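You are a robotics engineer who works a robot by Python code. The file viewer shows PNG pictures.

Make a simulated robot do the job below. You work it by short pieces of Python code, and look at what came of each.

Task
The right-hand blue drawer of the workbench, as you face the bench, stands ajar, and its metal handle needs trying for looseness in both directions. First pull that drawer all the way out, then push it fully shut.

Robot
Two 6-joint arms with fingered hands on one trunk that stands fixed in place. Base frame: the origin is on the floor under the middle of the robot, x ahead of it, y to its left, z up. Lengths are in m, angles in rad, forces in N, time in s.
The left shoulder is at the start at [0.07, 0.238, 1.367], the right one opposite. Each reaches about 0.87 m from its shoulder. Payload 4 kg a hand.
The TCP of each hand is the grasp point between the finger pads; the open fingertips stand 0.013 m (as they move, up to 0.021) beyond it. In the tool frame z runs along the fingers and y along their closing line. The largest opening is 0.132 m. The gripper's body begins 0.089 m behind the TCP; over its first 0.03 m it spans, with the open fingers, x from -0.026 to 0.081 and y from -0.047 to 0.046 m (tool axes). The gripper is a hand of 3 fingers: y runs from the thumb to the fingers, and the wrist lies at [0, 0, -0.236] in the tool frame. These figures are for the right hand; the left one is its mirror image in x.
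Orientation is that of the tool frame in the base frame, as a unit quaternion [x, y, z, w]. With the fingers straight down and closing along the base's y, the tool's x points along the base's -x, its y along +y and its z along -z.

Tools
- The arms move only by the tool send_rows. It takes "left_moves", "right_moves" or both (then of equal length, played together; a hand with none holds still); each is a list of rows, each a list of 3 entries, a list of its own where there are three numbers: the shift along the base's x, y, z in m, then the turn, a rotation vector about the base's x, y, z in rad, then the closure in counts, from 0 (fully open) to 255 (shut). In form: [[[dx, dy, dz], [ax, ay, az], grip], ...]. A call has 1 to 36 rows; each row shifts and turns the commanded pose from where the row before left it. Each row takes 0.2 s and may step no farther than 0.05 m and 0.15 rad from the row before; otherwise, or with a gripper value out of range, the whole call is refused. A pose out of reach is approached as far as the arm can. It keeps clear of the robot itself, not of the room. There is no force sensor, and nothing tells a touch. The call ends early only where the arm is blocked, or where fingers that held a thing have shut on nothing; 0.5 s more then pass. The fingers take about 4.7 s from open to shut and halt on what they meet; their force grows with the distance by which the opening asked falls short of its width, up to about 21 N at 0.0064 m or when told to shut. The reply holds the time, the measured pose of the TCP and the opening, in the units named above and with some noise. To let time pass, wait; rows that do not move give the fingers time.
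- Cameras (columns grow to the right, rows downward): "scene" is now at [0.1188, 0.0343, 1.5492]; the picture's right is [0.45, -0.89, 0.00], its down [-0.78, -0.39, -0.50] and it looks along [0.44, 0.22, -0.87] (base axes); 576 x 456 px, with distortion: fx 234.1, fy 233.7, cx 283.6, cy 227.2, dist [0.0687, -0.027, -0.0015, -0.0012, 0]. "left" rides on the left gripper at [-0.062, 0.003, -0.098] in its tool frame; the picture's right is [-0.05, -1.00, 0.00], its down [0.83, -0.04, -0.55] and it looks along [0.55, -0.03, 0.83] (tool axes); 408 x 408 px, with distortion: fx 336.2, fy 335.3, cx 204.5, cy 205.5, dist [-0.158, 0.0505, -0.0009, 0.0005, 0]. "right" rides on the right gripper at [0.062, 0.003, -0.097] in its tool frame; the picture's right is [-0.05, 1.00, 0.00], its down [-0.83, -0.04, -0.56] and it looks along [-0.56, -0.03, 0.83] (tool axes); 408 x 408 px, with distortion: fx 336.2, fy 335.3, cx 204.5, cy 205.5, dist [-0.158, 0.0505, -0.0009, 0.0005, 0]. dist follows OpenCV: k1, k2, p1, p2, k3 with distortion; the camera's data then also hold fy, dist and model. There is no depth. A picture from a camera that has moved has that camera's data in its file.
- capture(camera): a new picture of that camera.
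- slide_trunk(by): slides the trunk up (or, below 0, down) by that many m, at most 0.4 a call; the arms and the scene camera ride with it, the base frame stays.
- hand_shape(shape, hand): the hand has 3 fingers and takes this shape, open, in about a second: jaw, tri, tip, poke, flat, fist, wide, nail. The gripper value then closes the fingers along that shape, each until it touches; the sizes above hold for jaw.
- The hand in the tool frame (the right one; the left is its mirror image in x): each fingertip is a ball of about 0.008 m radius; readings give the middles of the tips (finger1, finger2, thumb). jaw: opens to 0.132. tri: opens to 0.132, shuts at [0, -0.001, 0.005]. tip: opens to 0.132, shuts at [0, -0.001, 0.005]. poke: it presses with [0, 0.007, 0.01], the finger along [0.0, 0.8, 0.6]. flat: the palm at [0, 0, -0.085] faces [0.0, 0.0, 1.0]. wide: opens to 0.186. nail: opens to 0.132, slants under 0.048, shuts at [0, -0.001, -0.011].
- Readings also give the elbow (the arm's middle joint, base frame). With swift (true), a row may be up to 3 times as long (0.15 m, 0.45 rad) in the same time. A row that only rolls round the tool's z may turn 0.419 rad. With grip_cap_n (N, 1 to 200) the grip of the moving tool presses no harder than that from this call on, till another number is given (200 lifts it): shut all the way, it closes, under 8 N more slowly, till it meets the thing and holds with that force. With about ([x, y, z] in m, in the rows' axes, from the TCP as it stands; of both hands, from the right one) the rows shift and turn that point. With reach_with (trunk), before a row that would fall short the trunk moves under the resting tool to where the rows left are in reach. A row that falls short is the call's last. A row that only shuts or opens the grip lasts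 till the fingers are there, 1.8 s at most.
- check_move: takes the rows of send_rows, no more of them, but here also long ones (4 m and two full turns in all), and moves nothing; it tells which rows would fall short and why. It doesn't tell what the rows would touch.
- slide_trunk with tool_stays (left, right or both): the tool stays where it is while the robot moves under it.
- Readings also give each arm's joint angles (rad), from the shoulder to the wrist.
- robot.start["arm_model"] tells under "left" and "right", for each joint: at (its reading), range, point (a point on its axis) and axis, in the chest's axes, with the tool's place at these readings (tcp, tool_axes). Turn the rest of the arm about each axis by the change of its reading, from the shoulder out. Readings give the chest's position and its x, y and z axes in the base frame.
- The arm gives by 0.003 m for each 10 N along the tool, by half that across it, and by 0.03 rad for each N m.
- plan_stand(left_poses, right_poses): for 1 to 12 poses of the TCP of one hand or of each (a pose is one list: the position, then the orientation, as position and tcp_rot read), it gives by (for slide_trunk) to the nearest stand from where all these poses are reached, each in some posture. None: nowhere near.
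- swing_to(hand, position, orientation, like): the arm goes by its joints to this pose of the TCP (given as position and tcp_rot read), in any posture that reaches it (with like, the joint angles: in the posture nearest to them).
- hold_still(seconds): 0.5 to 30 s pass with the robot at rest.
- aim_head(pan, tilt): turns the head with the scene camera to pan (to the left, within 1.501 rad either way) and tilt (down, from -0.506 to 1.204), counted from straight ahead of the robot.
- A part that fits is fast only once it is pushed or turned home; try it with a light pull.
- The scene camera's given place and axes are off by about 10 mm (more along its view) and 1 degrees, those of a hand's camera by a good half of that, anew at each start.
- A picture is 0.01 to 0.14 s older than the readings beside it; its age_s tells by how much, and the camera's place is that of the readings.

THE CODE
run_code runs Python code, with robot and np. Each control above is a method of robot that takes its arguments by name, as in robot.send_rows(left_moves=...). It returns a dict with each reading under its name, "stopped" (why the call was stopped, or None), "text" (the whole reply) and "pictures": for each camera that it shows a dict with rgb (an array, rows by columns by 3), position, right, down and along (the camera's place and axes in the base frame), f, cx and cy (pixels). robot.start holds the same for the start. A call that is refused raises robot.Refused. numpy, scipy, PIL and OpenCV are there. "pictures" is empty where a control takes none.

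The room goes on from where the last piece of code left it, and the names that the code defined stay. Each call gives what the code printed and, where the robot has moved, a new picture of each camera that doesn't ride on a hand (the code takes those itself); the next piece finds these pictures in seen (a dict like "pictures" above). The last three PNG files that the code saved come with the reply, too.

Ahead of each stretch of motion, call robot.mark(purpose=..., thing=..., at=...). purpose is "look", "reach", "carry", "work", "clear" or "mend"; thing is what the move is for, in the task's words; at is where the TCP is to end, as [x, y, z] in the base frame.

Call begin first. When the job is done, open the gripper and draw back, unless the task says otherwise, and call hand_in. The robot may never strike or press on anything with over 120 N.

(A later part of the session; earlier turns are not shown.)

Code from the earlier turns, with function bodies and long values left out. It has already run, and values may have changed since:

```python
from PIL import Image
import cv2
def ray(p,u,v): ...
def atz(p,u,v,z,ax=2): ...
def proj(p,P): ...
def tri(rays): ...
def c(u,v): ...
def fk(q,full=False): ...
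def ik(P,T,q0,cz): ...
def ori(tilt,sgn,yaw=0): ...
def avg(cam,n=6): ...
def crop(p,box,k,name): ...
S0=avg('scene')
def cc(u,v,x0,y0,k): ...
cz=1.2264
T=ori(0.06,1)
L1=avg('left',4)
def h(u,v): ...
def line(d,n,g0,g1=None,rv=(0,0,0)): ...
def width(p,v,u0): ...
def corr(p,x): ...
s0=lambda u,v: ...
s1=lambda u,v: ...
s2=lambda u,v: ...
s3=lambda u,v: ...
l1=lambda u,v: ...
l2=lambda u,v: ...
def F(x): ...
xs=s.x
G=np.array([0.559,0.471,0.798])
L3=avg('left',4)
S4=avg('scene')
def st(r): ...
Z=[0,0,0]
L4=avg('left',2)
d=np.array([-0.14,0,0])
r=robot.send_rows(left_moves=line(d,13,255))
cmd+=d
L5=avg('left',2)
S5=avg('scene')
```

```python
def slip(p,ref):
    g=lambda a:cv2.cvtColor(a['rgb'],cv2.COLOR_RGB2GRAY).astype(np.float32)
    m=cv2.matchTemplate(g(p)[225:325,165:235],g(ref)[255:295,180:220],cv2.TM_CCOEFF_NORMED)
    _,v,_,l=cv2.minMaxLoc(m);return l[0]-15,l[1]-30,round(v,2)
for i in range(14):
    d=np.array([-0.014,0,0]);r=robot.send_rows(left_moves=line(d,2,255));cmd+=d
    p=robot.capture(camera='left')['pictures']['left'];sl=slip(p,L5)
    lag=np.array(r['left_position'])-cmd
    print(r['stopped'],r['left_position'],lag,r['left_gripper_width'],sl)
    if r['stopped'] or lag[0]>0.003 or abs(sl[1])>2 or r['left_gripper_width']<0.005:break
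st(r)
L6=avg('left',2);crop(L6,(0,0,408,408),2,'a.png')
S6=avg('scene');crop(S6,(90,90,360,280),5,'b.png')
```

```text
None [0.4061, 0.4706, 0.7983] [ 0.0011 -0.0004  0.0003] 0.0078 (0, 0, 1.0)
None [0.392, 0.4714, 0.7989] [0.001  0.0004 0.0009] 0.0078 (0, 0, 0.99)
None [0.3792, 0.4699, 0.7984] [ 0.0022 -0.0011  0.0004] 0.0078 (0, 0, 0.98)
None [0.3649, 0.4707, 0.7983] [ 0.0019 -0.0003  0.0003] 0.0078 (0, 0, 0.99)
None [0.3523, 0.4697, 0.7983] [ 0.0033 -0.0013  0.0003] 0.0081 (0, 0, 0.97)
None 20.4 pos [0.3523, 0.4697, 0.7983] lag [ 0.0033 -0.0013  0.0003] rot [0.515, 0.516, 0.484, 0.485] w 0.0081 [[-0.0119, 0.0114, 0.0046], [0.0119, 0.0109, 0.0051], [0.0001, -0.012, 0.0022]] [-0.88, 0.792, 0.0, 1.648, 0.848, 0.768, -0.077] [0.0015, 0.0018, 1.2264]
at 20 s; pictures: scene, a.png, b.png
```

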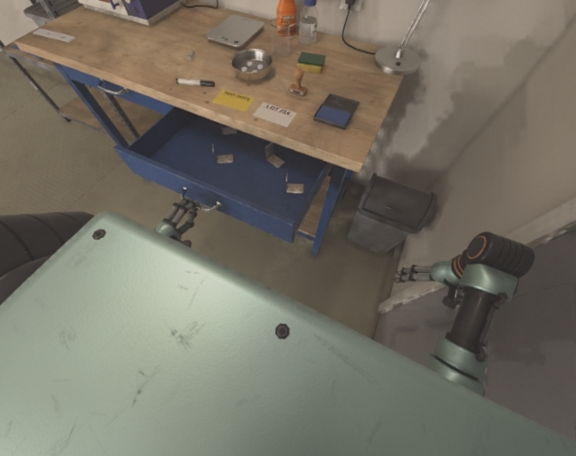

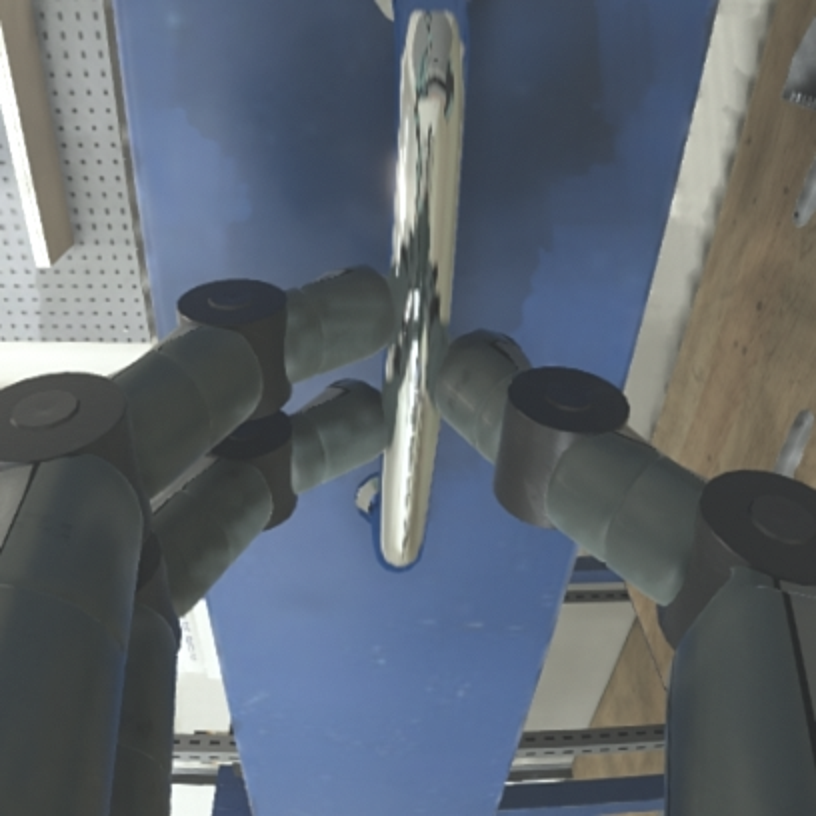

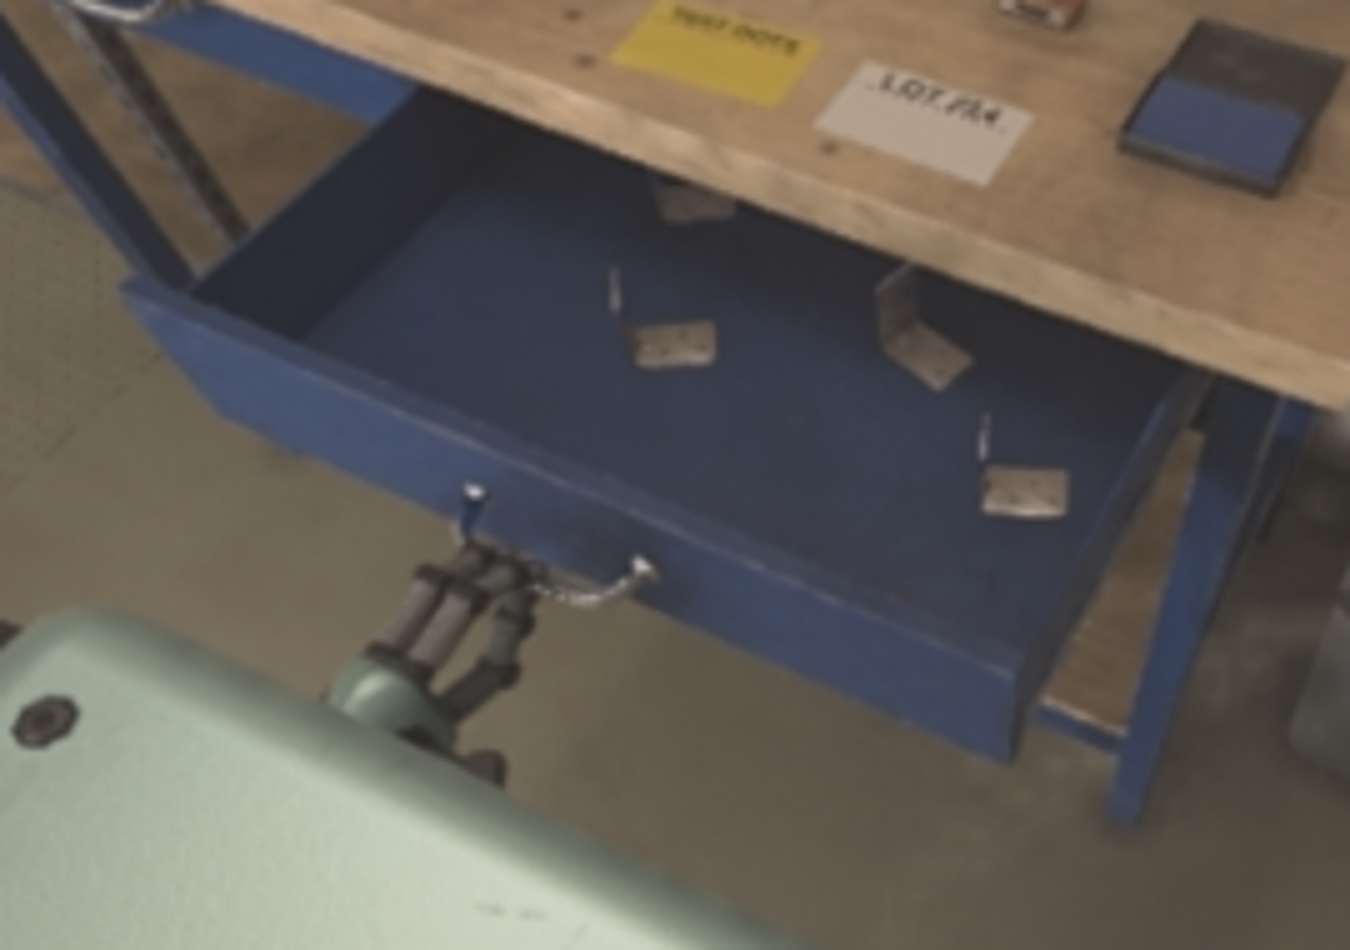

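```python
def step(dx,n=2):
    global r,cmd
    x0=r['left_position'][0]
    d=np.array([dx,0,0]);r=robot.send_rows(left_moves=line(d,n,255));cmd=cmd+d
    p=robot.capture(camera='left')['pictures']['left'];sl=slip(p,L5)
    lag=np.array(r['left_position'])-cmd;mv=r['left_position'][0]-x0
    print(r['stopped'],r['left_position'],'moved',round(mv,4),'lag',lag,r['left_gripper_width'],sl)
    return mv,lag,sl
step(-0.008)
```

```text
None [0.3438, 0.4711, 0.7983] moved -0.0085 lag [0.0028 0.0001 0.0003] 0.0078 (0, 0, 0.98)
at 21 s; pictures: scene
```

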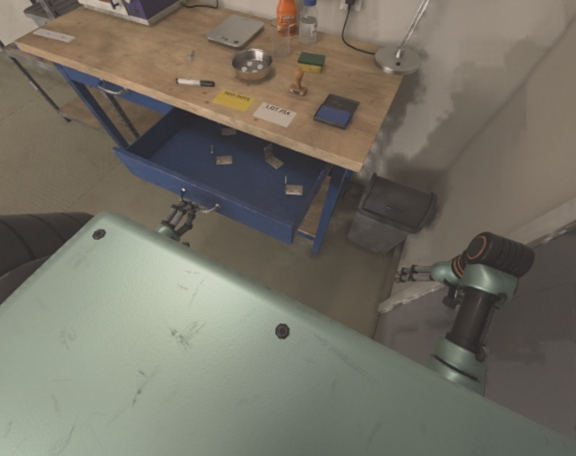

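```python
for i in range(9):
    mv,lag,sl=step(-0.013)
    if r['stopped'] or lag[0]>0.006 or abs(mv)<0.010 or abs(sl[1])>2 or r['left_gripper_width']<0.005:break
st(r)
L6=avg('left',2);crop(L6,(0,0,408,408),2,'a.png')
S6=avg('scene');crop(S6,(90,90,360,280),5,'b.png')
```

```text
None [0.3296, 0.4704, 0.7984] moved -0.0142 lag [ 0.0016 -0.0006  0.0004] 0.0078 (0, 0, 0.99)
None [0.317, 0.47, 0.7981] moved -0.0126 lag [ 0.002  -0.001   0.0001] 0.0078 (0, 0, 0.99)
None [0.3035, 0.4707, 0.7989] moved -0.0135 lag [ 0.0015 -0.0003  0.0009] 0.0078 (0, 0, 0.98)
None [0.2927, 0.4713, 0.7993] moved -0.0108 lag [0.0037 0.0003 0.0013] 0.0079 (0, 0, 0.97)
None [0.2782, 0.4707, 0.7987] moved -0.0145 lag [ 0.0022 -0.0003  0.0007] 0.0076 (0, 0, 0.97)
None [0.2639, 0.471, 0.7989] moved -0.0143 lag [0.0009 0.     0.0009] 0.0076 (0, 0, 0.98)
None [0.2543, 0.4708, 0.7999] moved -0.0096 lag [ 0.0043 -0.0002  0.0019] 0.0076 (0, 0, 0.96)
None 26.7 pos [0.2543, 0.4708, 0.7999] lag [ 0.0043 -0.0002  0.0019] rot [0.515, 0.517, 0.483, 0.484] w 0.0076 [[-0.0119, 0.0114, 0.0046], [0.0119, 0.0109, 0.0051], [0.0001, -0.012, 0.0022]] [-1.112, 0.789, 0.0, 1.642, 0.82, 1.002, -0.056] [0.0015, 0.0017, 1.2267]
at 27 s; pictures: scene, a.png, b.png
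```

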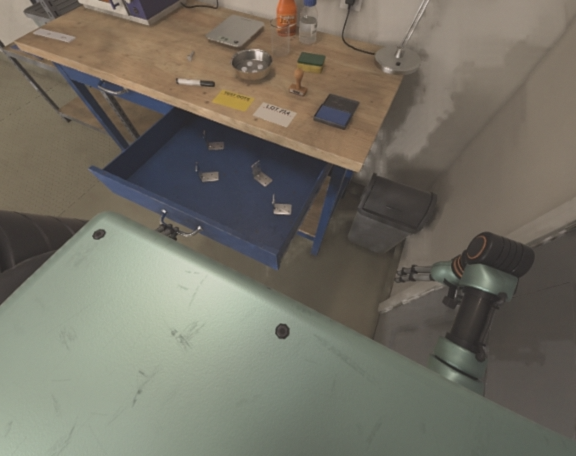

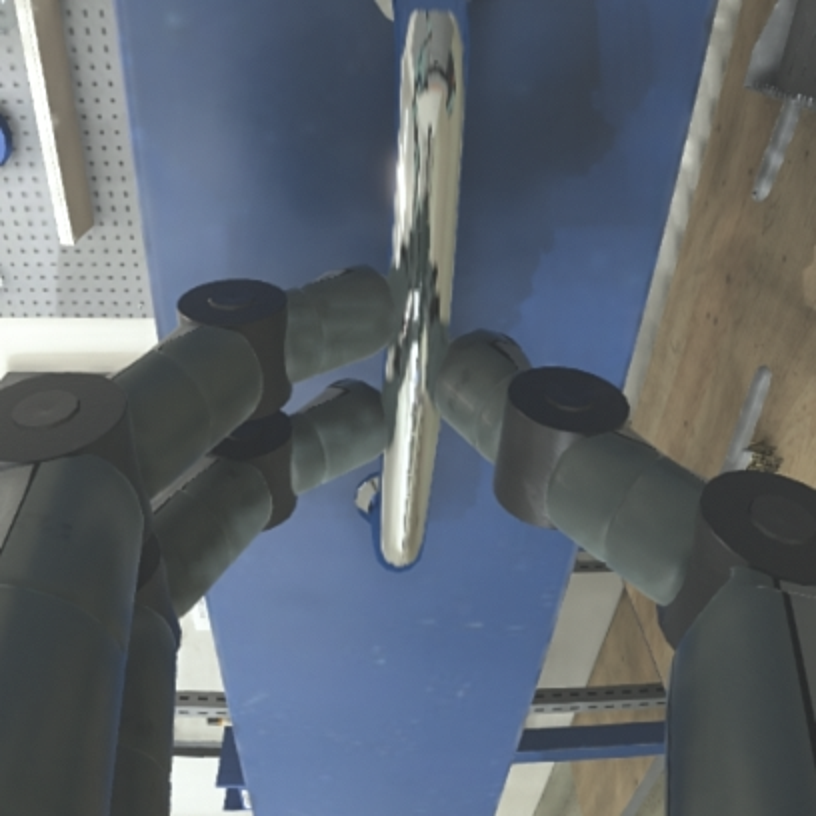

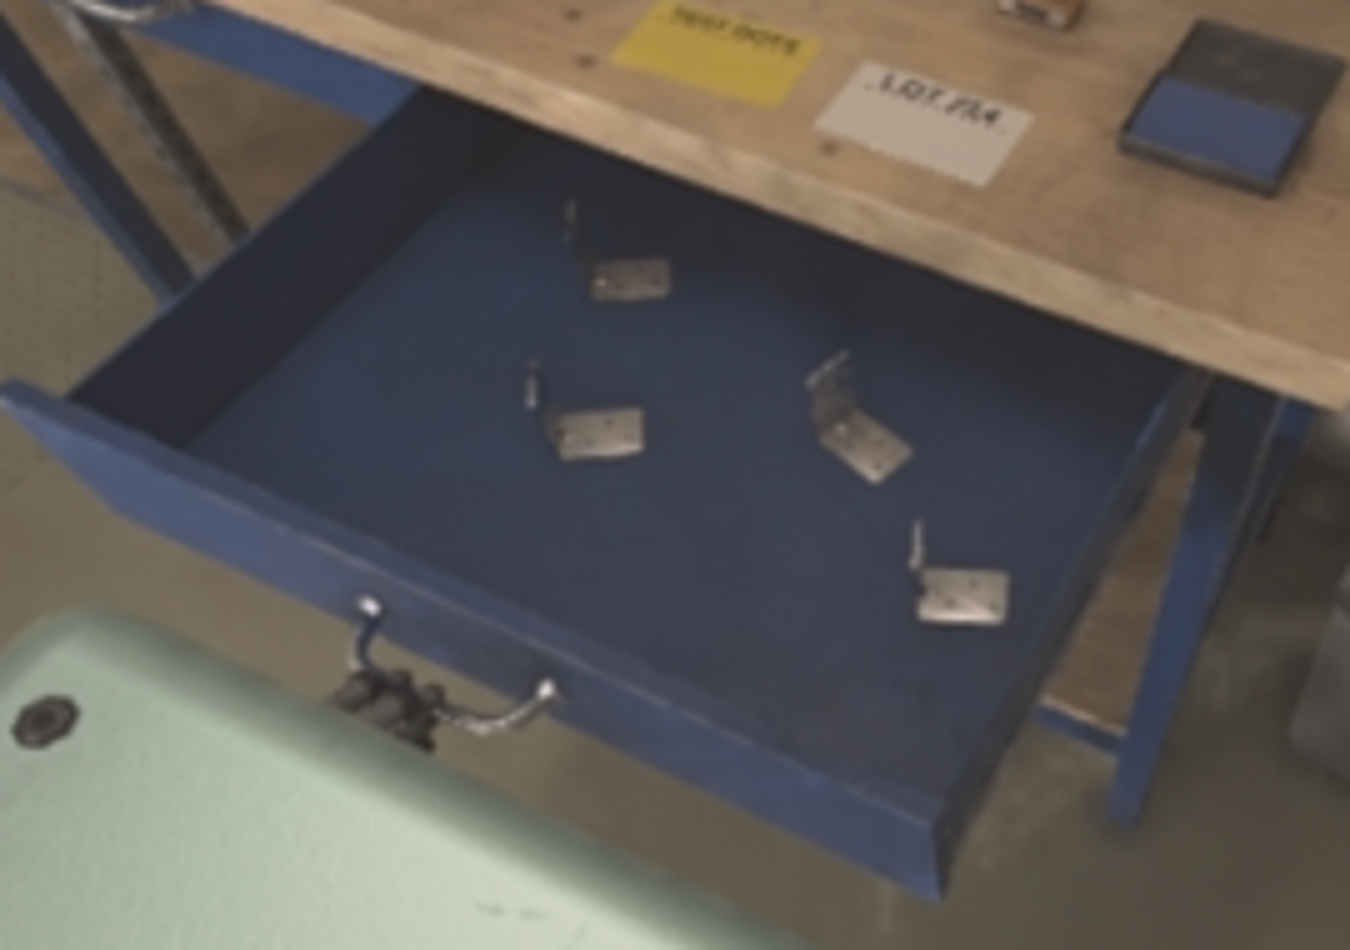

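```python
print(robot.check_move(left_moves=[[[-0.01,0,0],Z,255]]*10)['text'])
for dz in [0,0.03,0.06]:
    q=np.array(r['left_joint angles'])
    for x in [.25,.23,.21,.18,.15,.66]:
        q2,e=ik(np.array([x,.471,.798]),T,q if x<.5 else [0.3,.45,0,.7,-.3,.5,.7],cz+dz);print(dz,x,q2.round(2),round(e,4))
```

```text
left hand would fall short: row 4, 6, 8, 10 (row 4: joint 1 at its end (1 is at the shoulder); short by 0.01 m and 0.0 rad; the last pose is in reach with the trunk moved by 0.05 m; with reach_with the robot looks for a place from which the rows are in reach)
left fingertips at the last pose, as now bent (base frame): [[0.155, 0.459, 0.808], [0.155, 0.483, 0.808], [0.152, 0.471, 0.786]]
0 0.25 [-1.11  0.78  0.    1.63  0.81  1.   -0.05] 0.0
0 0.23 [-1.14  0.77  0.    1.62  0.79  1.05 -0.04] 0.0
0 0.21 [-1.15  0.74  0.    1.58  0.74  1.09 -0.01] 0.0041
0 0.18 [-1.15  0.69  0.    1.51  0.67  1.16  0.05] 0.0119
0 0.15 [-1.15  0.64  0.    1.43  0.6   1.24  0.09] 0.0181
0 0.66 [ 0.2   0.45  0.    0.93 -0.29  0.42  0.71] 0.0
0.03 0.25 [-0.99  0.68  0.    1.5   0.65  0.98  0.05] 0.0
0.03 0.23 [-1.03  0.67  0.    1.49  0.64  1.03  0.06] 0.0
0.03 0.21 [-1.06  0.66  0.    1.47  0.63  1.07  0.07] 0.0
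0.03 0.18 [-1.1   0.64  0.    1.44  0.6   1.14  0.09] 0.0
0.03 0.15 [-1.13  0.62  0.    1.4   0.57  1.21  0.11] 0.0
0.03 0.66 [ 0.29  0.42  0.    0.72 -0.27  0.55  0.63] 0.0
0.06 0.25 [-0.88  0.6   0.    1.36  0.51  1.    0.14] 0.0
0.06 0.23 [-0.91  0.59  0.    1.35  0.51  1.04  0.14] 0.0
0.06 0.21 [-0.94  0.58  0.    1.33  0.5   1.09  0.15] 0.0
0.06 0.18 [-0.98  0.57  0.    1.29  0.48  1.16  0.16] 0.0
0.06 0.15 [-1.01  0.55  0.    1.25  0.46  1.23  0.18] 0.0
0.06 0.66 [ 0.5   0.38  0.    0.26 -0.28  0.8   0.52] 0.0
at 27 s; pictures: scene
```

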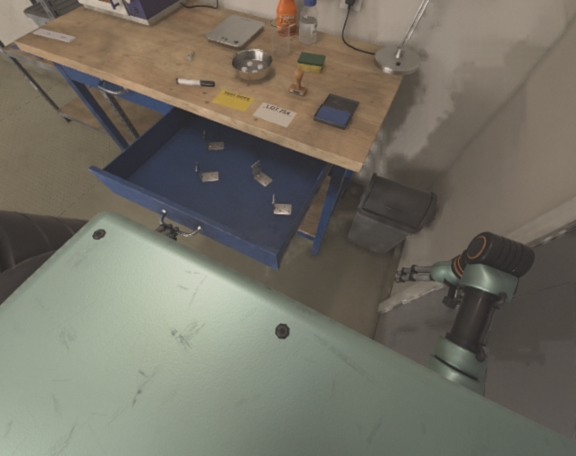

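```python
robot.mark(purpose="work",thing="right-hand blue drawer, pulled all the way out by its metal handle",at=[0.242,0.471,0.798])
step(-0.008);st(r)
```

```text
None [0.2448, 0.4715, 0.799] moved -0.0095 lag [0.0028 0.0005 0.001 ] 0.0076 (0, 0, 0.96)
None 27.5 pos [0.2448, 0.4715, 0.799] lag [0.0028 0.0005 0.001 ] rot [0.515, 0.517, 0.483, 0.484] w 0.0076 [[-0.0119, 0.0114, 0.0046], [0.0119, 0.0109, 0.0051], [0.0001, -0.012, 0.0022]] [-1.127, 0.785, 0.0, 1.637, 0.812, 1.019, -0.051] [0.0015, 0.0016, 1.2267]
at 27 s; pictures: scene
```

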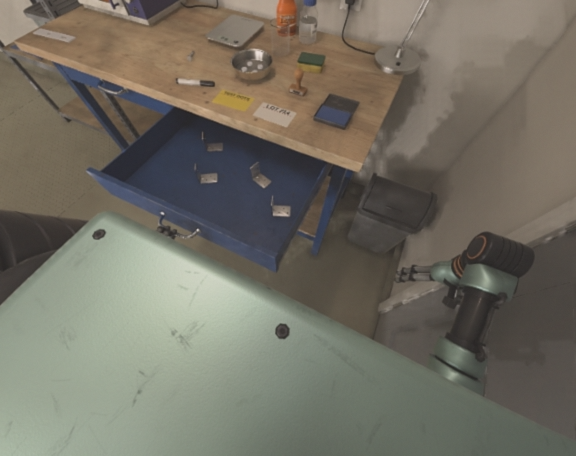

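```python
robot.mark(purpose="work",thing="right-hand blue drawer, pulled all the way out by its metal handle",at=[0.20,0.471,0.798])
r=robot.slide_trunk(by=0.03,tool_stays="left");st(r)
p=robot.capture(camera='left')['pictures']['left'];print(slip(p,L5))
if not r['stopped'] and r['left_gripper_width']>0.005:
  for i in range(6):
    mv,lag,sl=step(-0.012)
    if r['stopped'] or abs(mv)<0.0075 or abs(sl[1])>2 or r['left_gripper_width']<0.005:break
st(r)
L6=avg('left',2);crop(L6,(0,0,408,408),2,'a.png')
S6=avg('scene');crop(S6,(60,90,360,300),4,'b.png')
```

```text
None 28.6 pos [0.2433, 0.4708, 0.7976] lag [ 0.0013 -0.0002 -0.0004] rot [0.514, 0.517, 0.484, 0.484] w 0.0076 [[-0.0119, 0.0114, 0.0046], [0.0119, 0.0109, 0.0051], [0.0001, -0.012, 0.0022]] [-1.014, 0.681, 0.0, 1.51, 0.656, 1.002, 0.049] [0.0011, 0.0002, 1.2574]
(0, 0, 0.96)
None [0.2276, 0.4716, 0.7984] moved -0.0157 lag [-0.0024  0.0006  0.0004] 0.0045 (0, -18, 0.58)
None 29.4 pos [0.2276, 0.4716, 0.7984] lag [-0.0024  0.0006  0.0004] rot [0.513, 0.518, 0.483, 0.485] w 0.0045 [[-0.0114, 0.0036, 0.0022], [0.0121, 0.0023, 0.0019], [0.0005, -0.0013, -0.0013]] [-1.04, 0.677, 0.0, 1.501, 0.653, 1.031, 0.054] [-0.0004, 0.0014, 1.2567]
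at 29 s; pictures: scene, a.png, b.png
```

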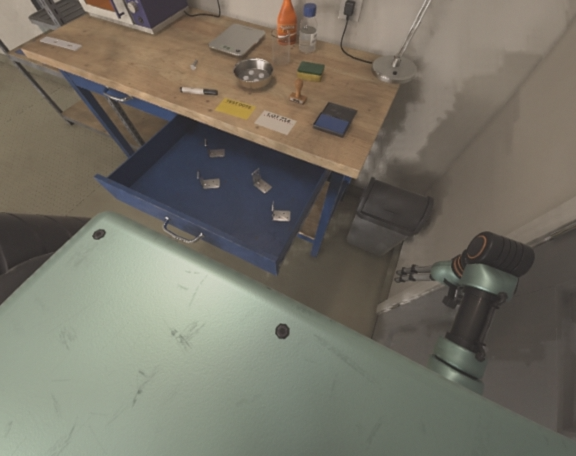

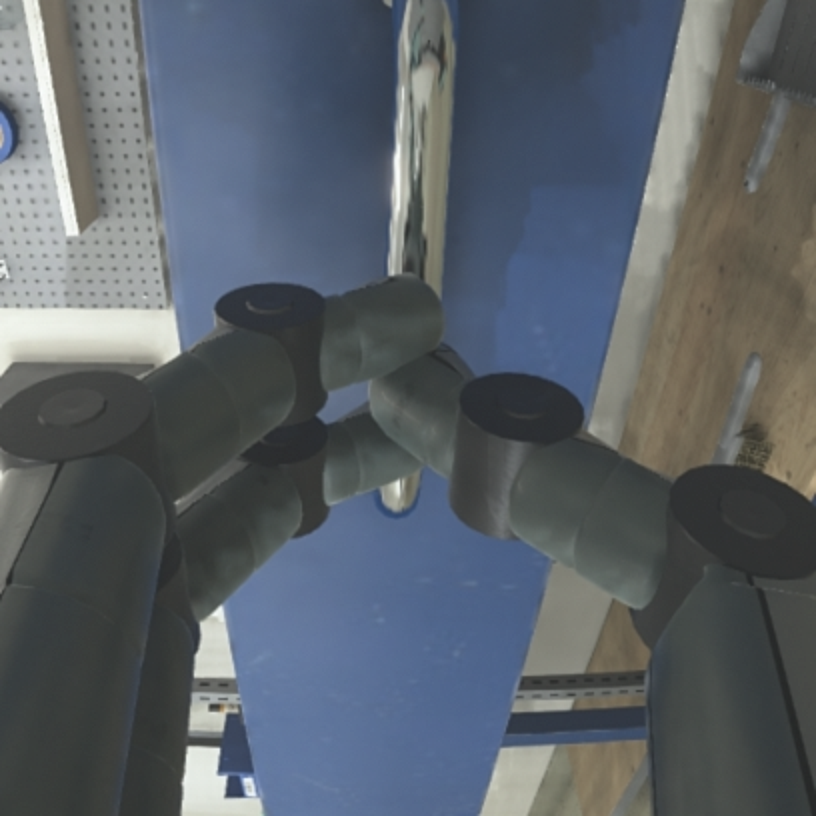

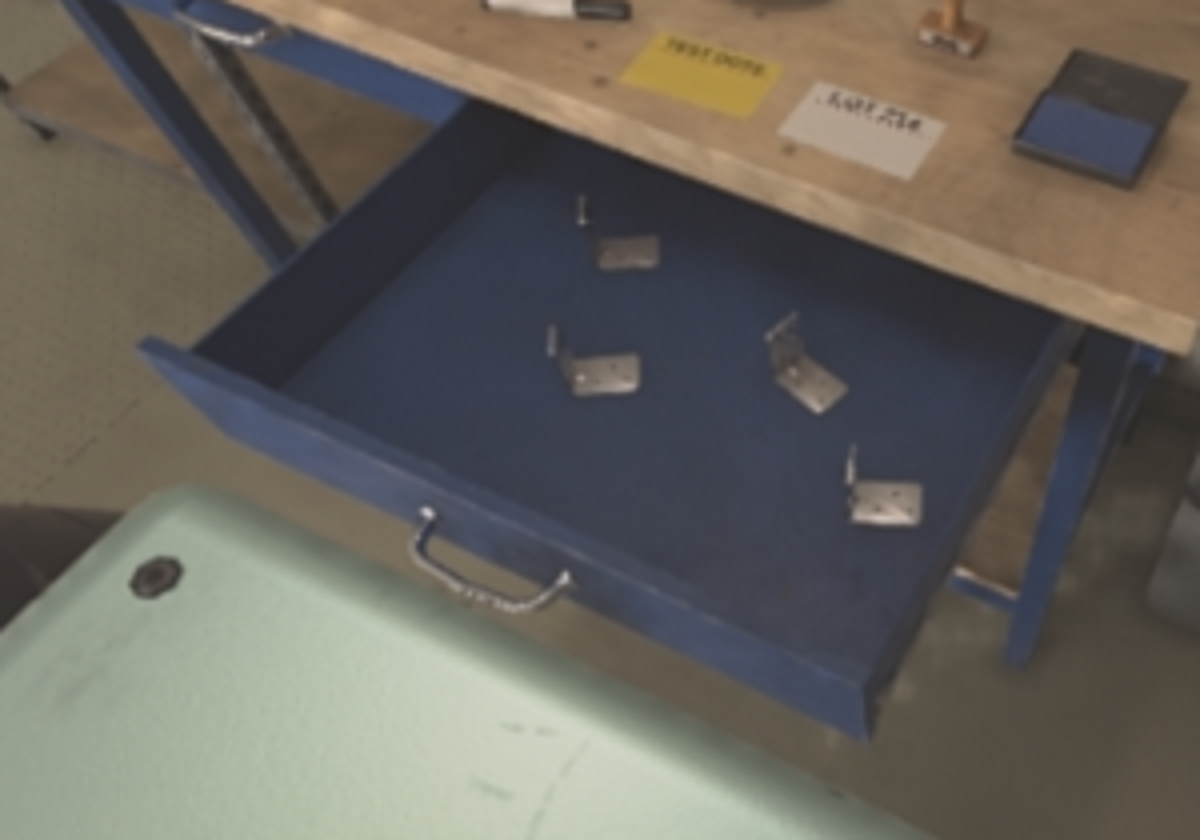

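```python
# drawer offset from the hand picture: marks on the front
def faceshift(p):
    out=[]
    g=lambda a:cv2.cvtColor(a['rgb'],cv2.COLOR_RGB2GRAY).astype(np.float32)
    return out
Lc=lambda p:corr(p,xs[6:12])
h2=lambda u,v:cc(u,v,0,0,2)
for a,b,x in [((399,572),(396,518),.568),((472,624),(465,580),.602),((377,661),(375,618),.602),((508,626),(500,583),.602)]:
    P=atz(Lc(L4),*h2(*a),x,0);Q=atz(Lc(L6),*h2(*b),P[1],1);print(Q-P,'grip x',0.5587+Q[0]-P[0])
Sc=lambda p:corr(p,xs[:6])
print('bench back',atz(Sc(S0),330,71,.9),'front',atz(Sc(S0),350,194,.9))
print('drawer floor seen to',atz(Sc(S6),*cc(800,215,60,90,4),.745))
S6=avg('scene',16)
a=np.clip(S6['rgb'].astype(float)-25,0,60)/60*255
Image.fromarray(a.astype(np.uint8)).crop((130,100,350,240)).resize((1320,840),Image.BICUBIC).save('a.png')
```

```text
[-0.3171  0.      0.0016] grip x 0.24160501546916324
[-0.3158  0.      0.002 ] grip x 0.24287328159867594
[-0.316   0.      0.0019] grip x 0.24272152085199117
[-0.3162  0.      0.0019] grip x 0.24250604718387014
bench back [1.2852 0.3806 0.9   ] front [0.6459 0.0525 0.9   ]
drawer floor seen to [0.7582 0.4744 0.745 ]
at 29 s; pictures: a.png
```

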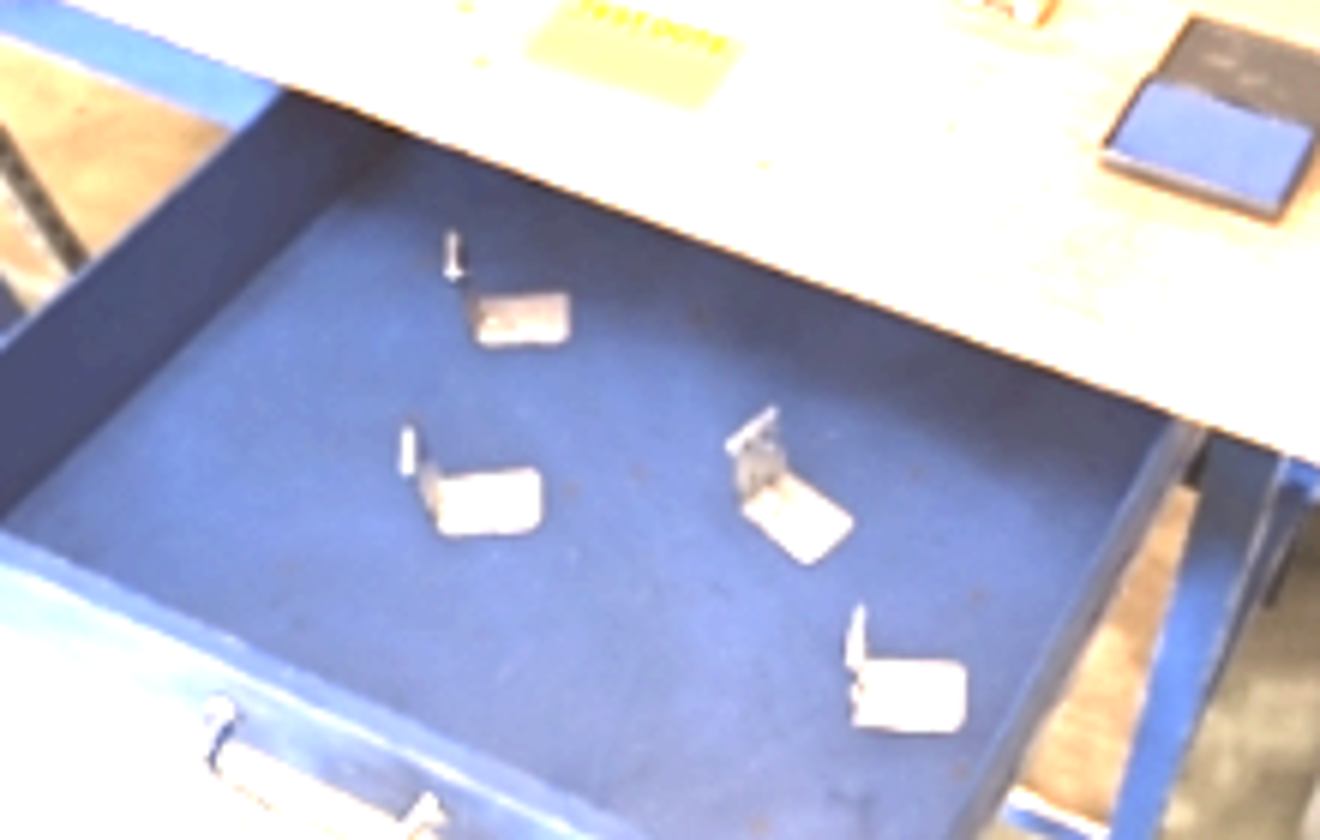

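```python
G=np.array([0.245,0.471,0.7985])
robot.mark(purpose="mend",thing="metal handle of the right-hand blue drawer",at=G.tolist())
r=robot.send_rows(left_moves=[[Z,Z,205]]+line(G-cmd,3,205)+[[Z,Z,255]]);cmd=G.copy();st(r)
L7=avg('left',2);crop(L7,(0,0,408,408),2,'a.png');print(slip(L7,L5))
```

```text
None 32.6 pos [0.2448, 0.4711, 0.7989] lag [-0.0002  0.0001  0.0004] rot [0.514, 0.517, 0.483, 0.486] w 0.0081 [[-0.0116, 0.0109, 0.0053], [0.0127, 0.0111, 0.0051], [0.0003, -0.0124, 0.0036]] [-1.014, 0.681, 0.0, 1.513, 0.658, 0.997, 0.047] [0.0012, -0.0, 1.2562]
(0, 2, 0.99)
at 33 s; pictures: scene, a.png
```

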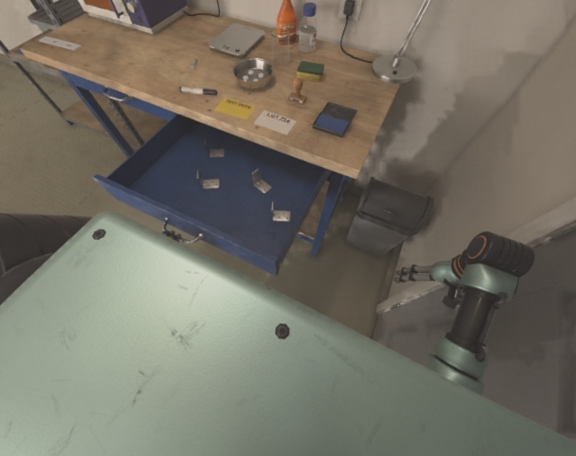

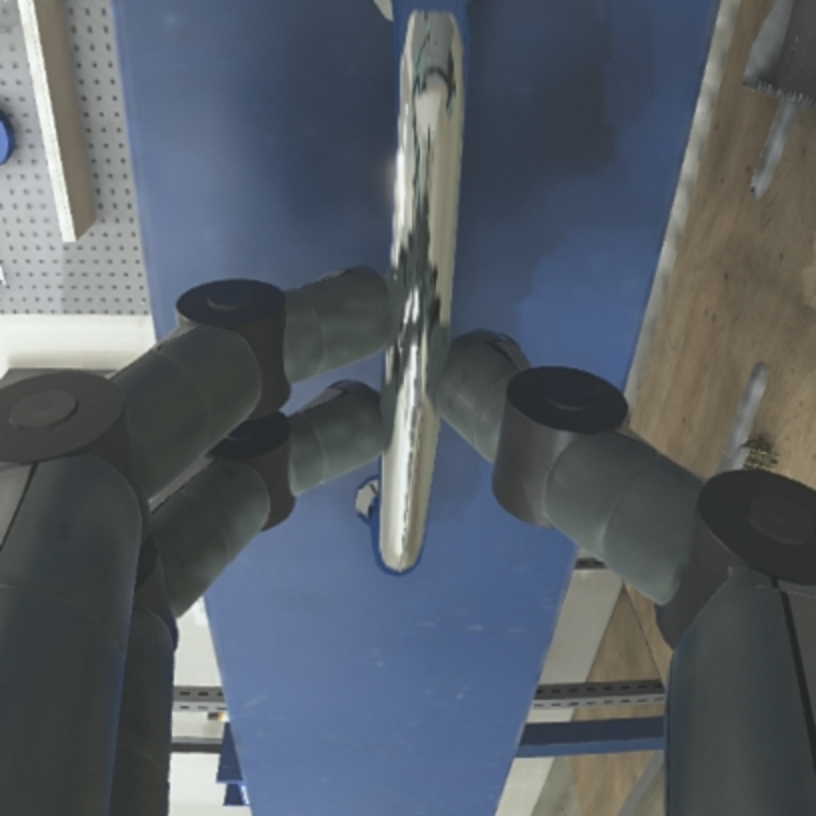

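```python
robot.mark(purpose="work",thing="right-hand blue drawer, light pull on its metal handle against the end stop",at=[0.238,0.471,0.7985])
step(-0.007,3);st(r)
```

```text
None [0.2441, 0.4706, 0.7988] moved -0.0007 lag [ 0.0061 -0.0004  0.0003] 0.0078 (0, 1, 0.98)
None 33.4 pos [0.2441, 0.4706, 0.7988] lag [ 0.0061 -0.0004  0.0003] rot [0.513, 0.516, 0.483, 0.486] w 0.0078 [[-0.0116, 0.0109, 0.0053], [0.0127, 0.0111, 0.0051], [0.0003, -0.0124, 0.0036]] [-1.018, 0.681, 0.0, 1.511, 0.656, 1.005, 0.049] [0.0037, 0.001, 1.2566]
at 33 s; pictures: scene
```

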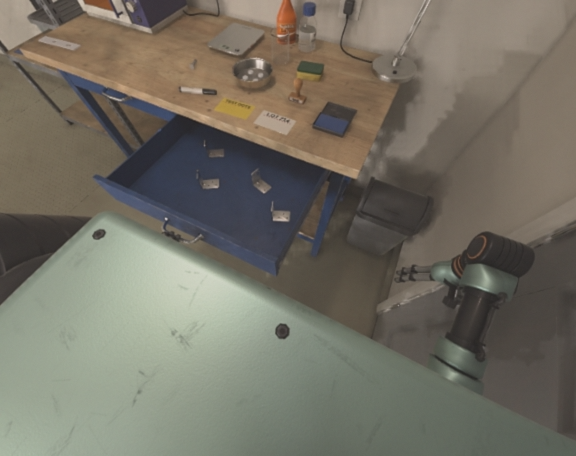

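```python
d=np.array([0.628,0.471,0.7985])-cmd
rows=line(d,28,255)
ck=robot.check_move(left_moves=rows+[[[0.02,0,0],Z,255]]*2)['text'];print(ck)
assert 'would fall short' not in ck
robot.mark(purpose="work",thing="right-hand blue drawer, pushed fully shut by its metal handle",at=[0.652,0.471,0.7985])
r=robot.send_rows(left_moves=rows);cmd=cmd+d;st(r)
L8=avg('left',4);crop(L8,(0,0,408,408),3,'a.png');print(slip(L8,L5))
S8=avg('scene');crop(S8,(50,60,370,220),4,'b.png')
```

```text
every row is in reach
left fingertips at the last pose, as now bent (base frame): [[0.674, 0.46, 0.81], [0.674, 0.484, 0.81], [0.671, 0.472, 0.787]]
None 39.4 pos [0.6265, 0.4708, 0.799] lag [-0.0015 -0.0002  0.0005] rot [0.513, 0.517, 0.483, 0.485] w 0.0085 [[-0.0116, 0.0109, 0.0053], [0.0127, 0.0111, 0.0051], [0.0003, -0.0124, 0.0036]] [0.11, 0.456, 0.0, 0.951, -0.164, 0.471, 0.6] [0.0012, 0.0007, 1.2565]
(0, 3, 0.96)
at 39 s; pictures: scene, a.png, b.png
```

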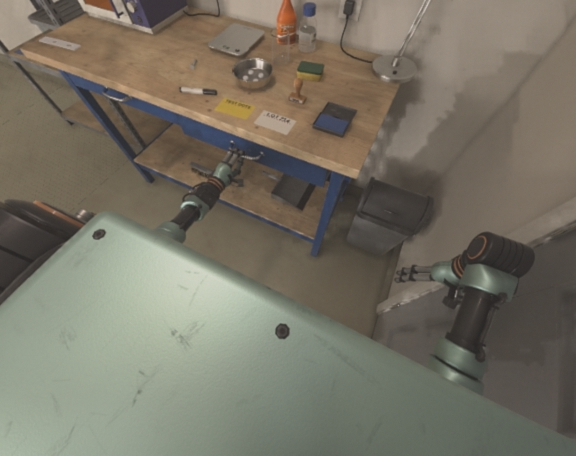

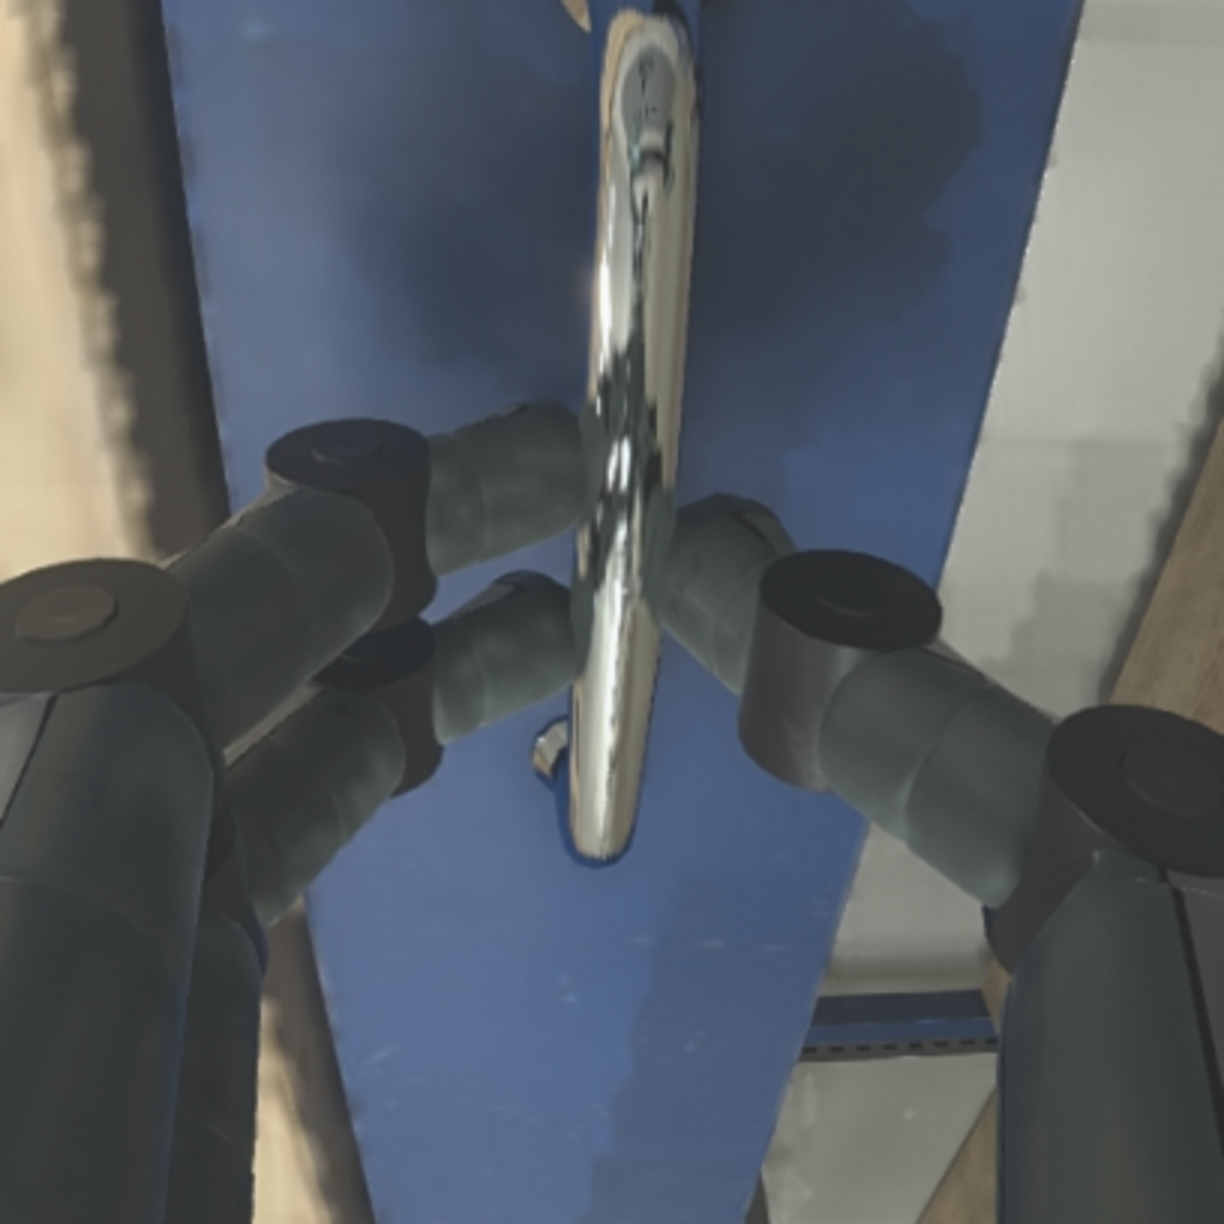

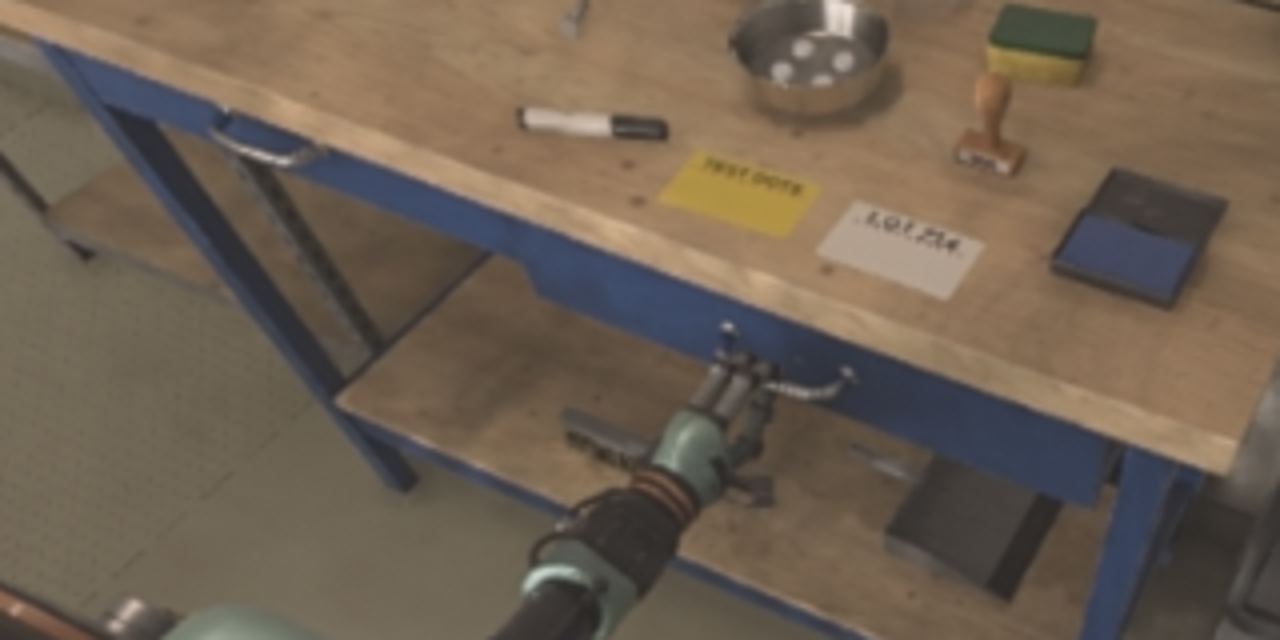

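```python
def lower_edge(p,us):
    out=[]
    for u in us:
        col=p['rgb'][:,u].astype(float);s=col[:,2]-col[:,0]
        v0=int(108+(u-140)*0.41)
        seg=s[v0-10:v0+16];k=int(np.argmax(seg))+v0-10
        v=k
        while s[v]>-2:v+=1
        th=(s[v-3]+s[v+2])/2
        v=k
        while s[v]>th:v+=1
        ve=v-1+(s[v-1]-th)/(s[v-1]-s[v])
        out.append(atz(p,u,ve,.73)[:2])
    return np.array(out)
print(lower_edge(S8,[140,146,152,158,164,170,190,196,202,208,214,220,268,276]))
```

```text
[[0.7466 1.0958]
 [0.745  1.0592]
 [0.7453 1.0247]
 [0.7442 0.9894]
 [0.7445 0.9556]
 [0.7437 0.9214]
 [0.7076 0.7847]
 [0.7081 0.7536]
 [0.708  0.7223]
 [0.7074 0.691 ]
 [0.7078 0.6607]
 [0.7078 0.6304]
 [0.7063 0.3982]
 [0.7062 0.3616]]
at 39 s; pictures: none, as the robot has not moved
```

```python
robot.mark(purpose="work",thing="right-hand blue drawer, pushed fully shut by its metal handle",at=[0.666,0.471,0.7985])
step(0.038,8);st(r)
S9=avg('scene');crop(S9,(50,60,370,220),4,'b.png')
print(lower_edge(S9,[146,152,158,164,170,190,196,202,208,214,220]))
```

```text
None [0.6611, 0.4716, 0.7987] moved 0.0346 lag [-0.0049  0.0006  0.0002] 0.0085 (1, 3, 0.96)
None 41.2 pos [0.6611, 0.4716, 0.7987] lag [-0.0049  0.0006  0.0002] rot [0.513, 0.517, 0.483, 0.485] w 0.0085 [[-0.0119, 0.0098, 0.0043], [0.0123, 0.0114, 0.0038], [0.0003, -0.0124, 0.0036]] [0.272, 0.419, 0.0, 0.752, -0.269, 0.527, 0.637] [0.0013, 0.0003, 1.2567]
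[[0.745  1.0612]
 [0.7454 1.0268]
 [0.7443 0.9913]
 [0.745  0.9579]
 [0.744  0.9234]
 [0.7458 0.8148]
 [0.7446 0.7817]
 [0.7449 0.75  ]
 [0.7446 0.7182]
 [0.7442 0.6867]
 [0.7447 0.6561]]
at 41 s; pictures: scene, b.png
```

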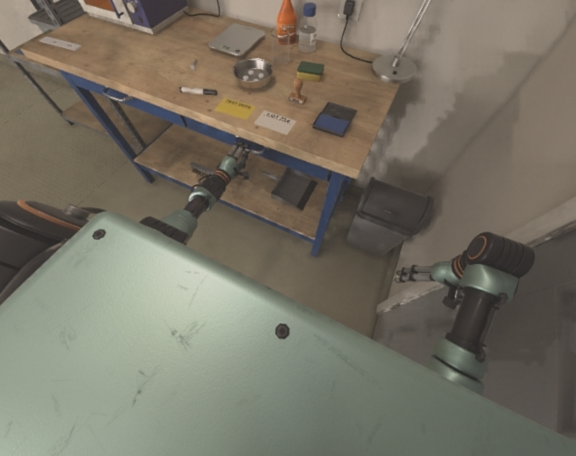

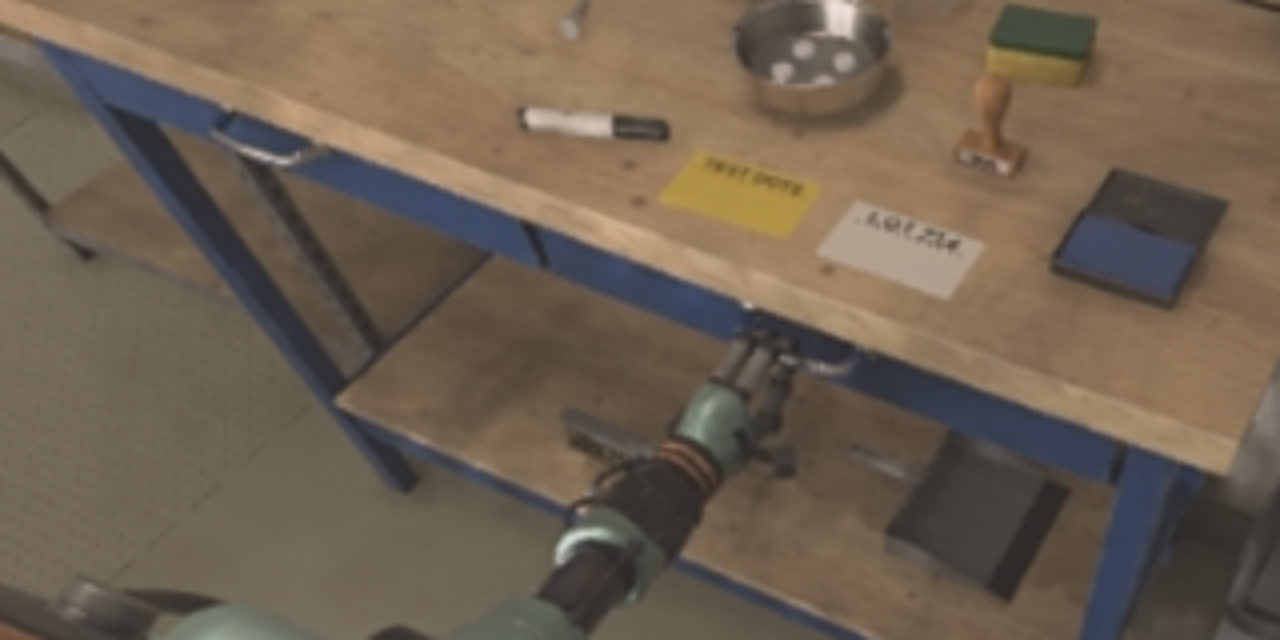

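```python
robot.mark(purpose="clear",thing="metal handle of the right-hand blue drawer",at=[0.50,0.471,0.7985])
d=np.array([0.50,0.471,0.7985])-cmd
rows=line(d,14,170)
for i,row in enumerate(rows): row[2]=int(np.interp(i,[0,4,13],[165,120,0]))
r=robot.send_rows(left_moves=[[Z,Z,175]]+rows);cmd=cmd+d;st(r)
S10=avg('scene');crop(S10,(10,0,430,270),3,'b.png')
print(lower_edge(S10,[146,152,158,164,170,190,196,202,208,214,220]))
L9=avg('left',2);crop(L9,(0,0,408,408),2,'a.png')
```

```text
None 45.7 pos [0.501, 0.471, 0.7987] lag [0.001  0.     0.0002] rot [0.513, 0.517, 0.483, 0.485] w 0.1316 [[-0.0122, 0.0743, 0.0055], [0.0114, 0.0736, 0.0053], [-0.0005, -0.075, 0.0037]] [-0.339, 0.583, 0.0, 1.335, 0.326, 0.49, 0.279] [0.0016, 0.0006, 1.256]
[[0.7447 1.0588]
 [0.7448 1.0241]
 [0.7442 0.9893]
 [0.7449 0.9559]
 [0.7433 0.921 ]
 [0.7456 0.8132]
 [0.7445 0.7802]
 [0.7445 0.7485]
 [0.7447 0.717 ]
 [0.744  0.6854]
 [0.7444 0.6548]]
at 46 s; pictures: scene, b.png, a.png
```

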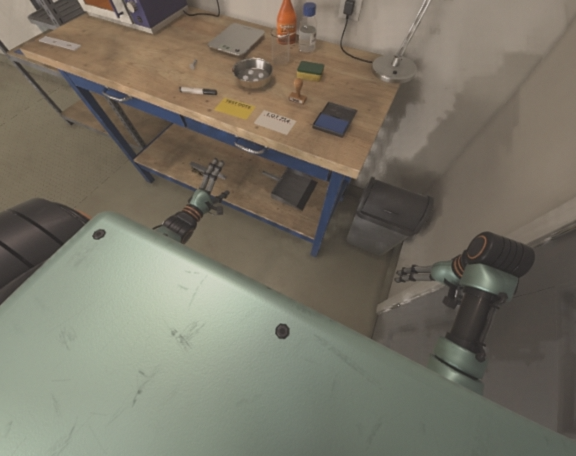

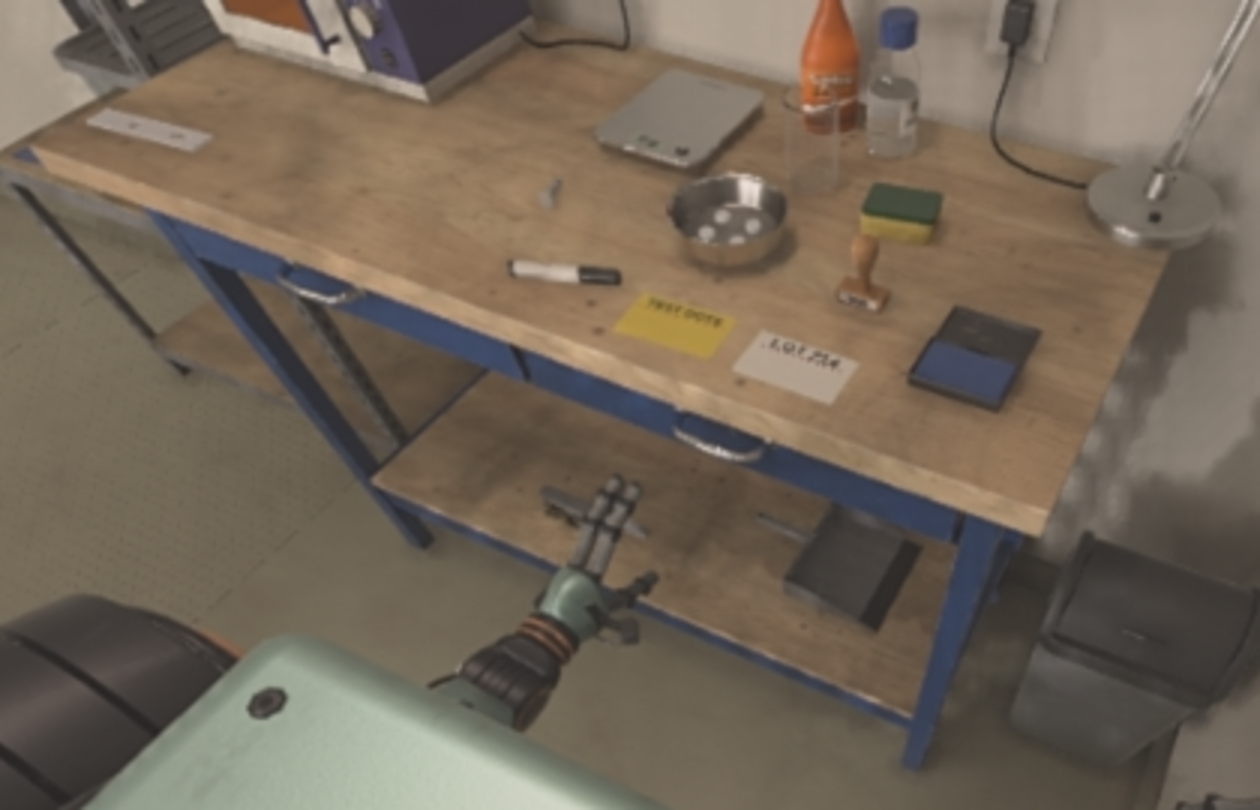

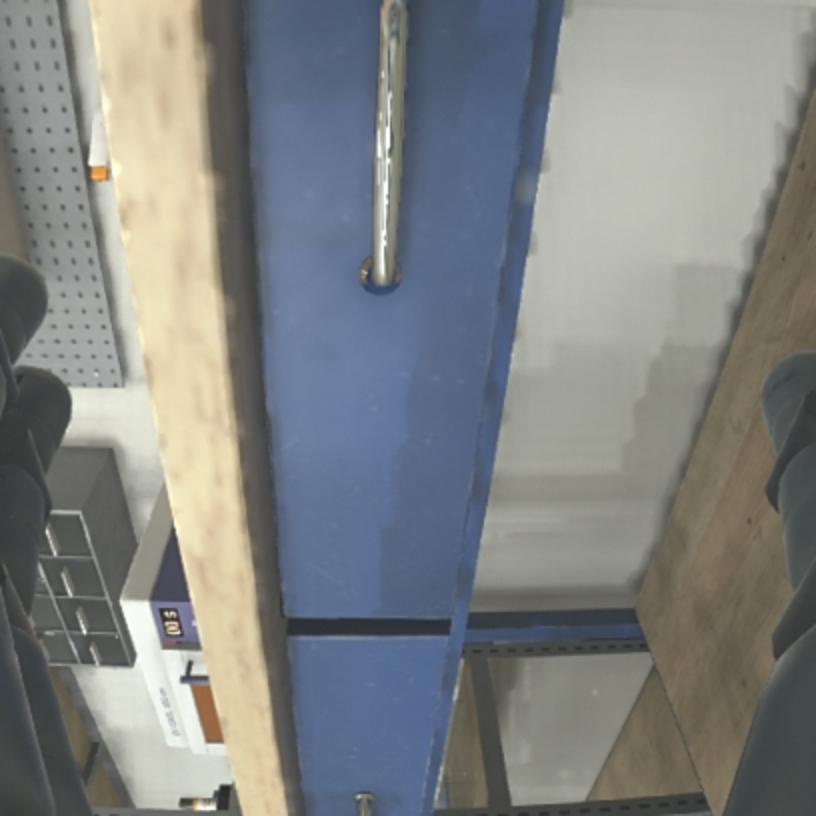

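```python
for n,uv,y in [('rose',(380,275),.5336),('TL',(285,618),.7797),('BL',(453,620),.7813)]: print(n,atz(Lc(L9),*h2(*uv),y,1))
print([atz(Lc(L1),*h(*uv),y,1) for uv,y in [((567,381),.5336),((421,921),.7797)]])
crop(avg('left',6),(110,230,270,408),7,'a.png')
```

```text
rose [0.6956 0.5336 0.7997]
TL [0.6929 0.7797 0.8574]
BL [0.6925 0.7813 0.7435]
[array([0.6008, 0.5336, 0.7988]), array([0.597 , 0.7797, 0.8563])]
at 46 s; pictures: a.png
```

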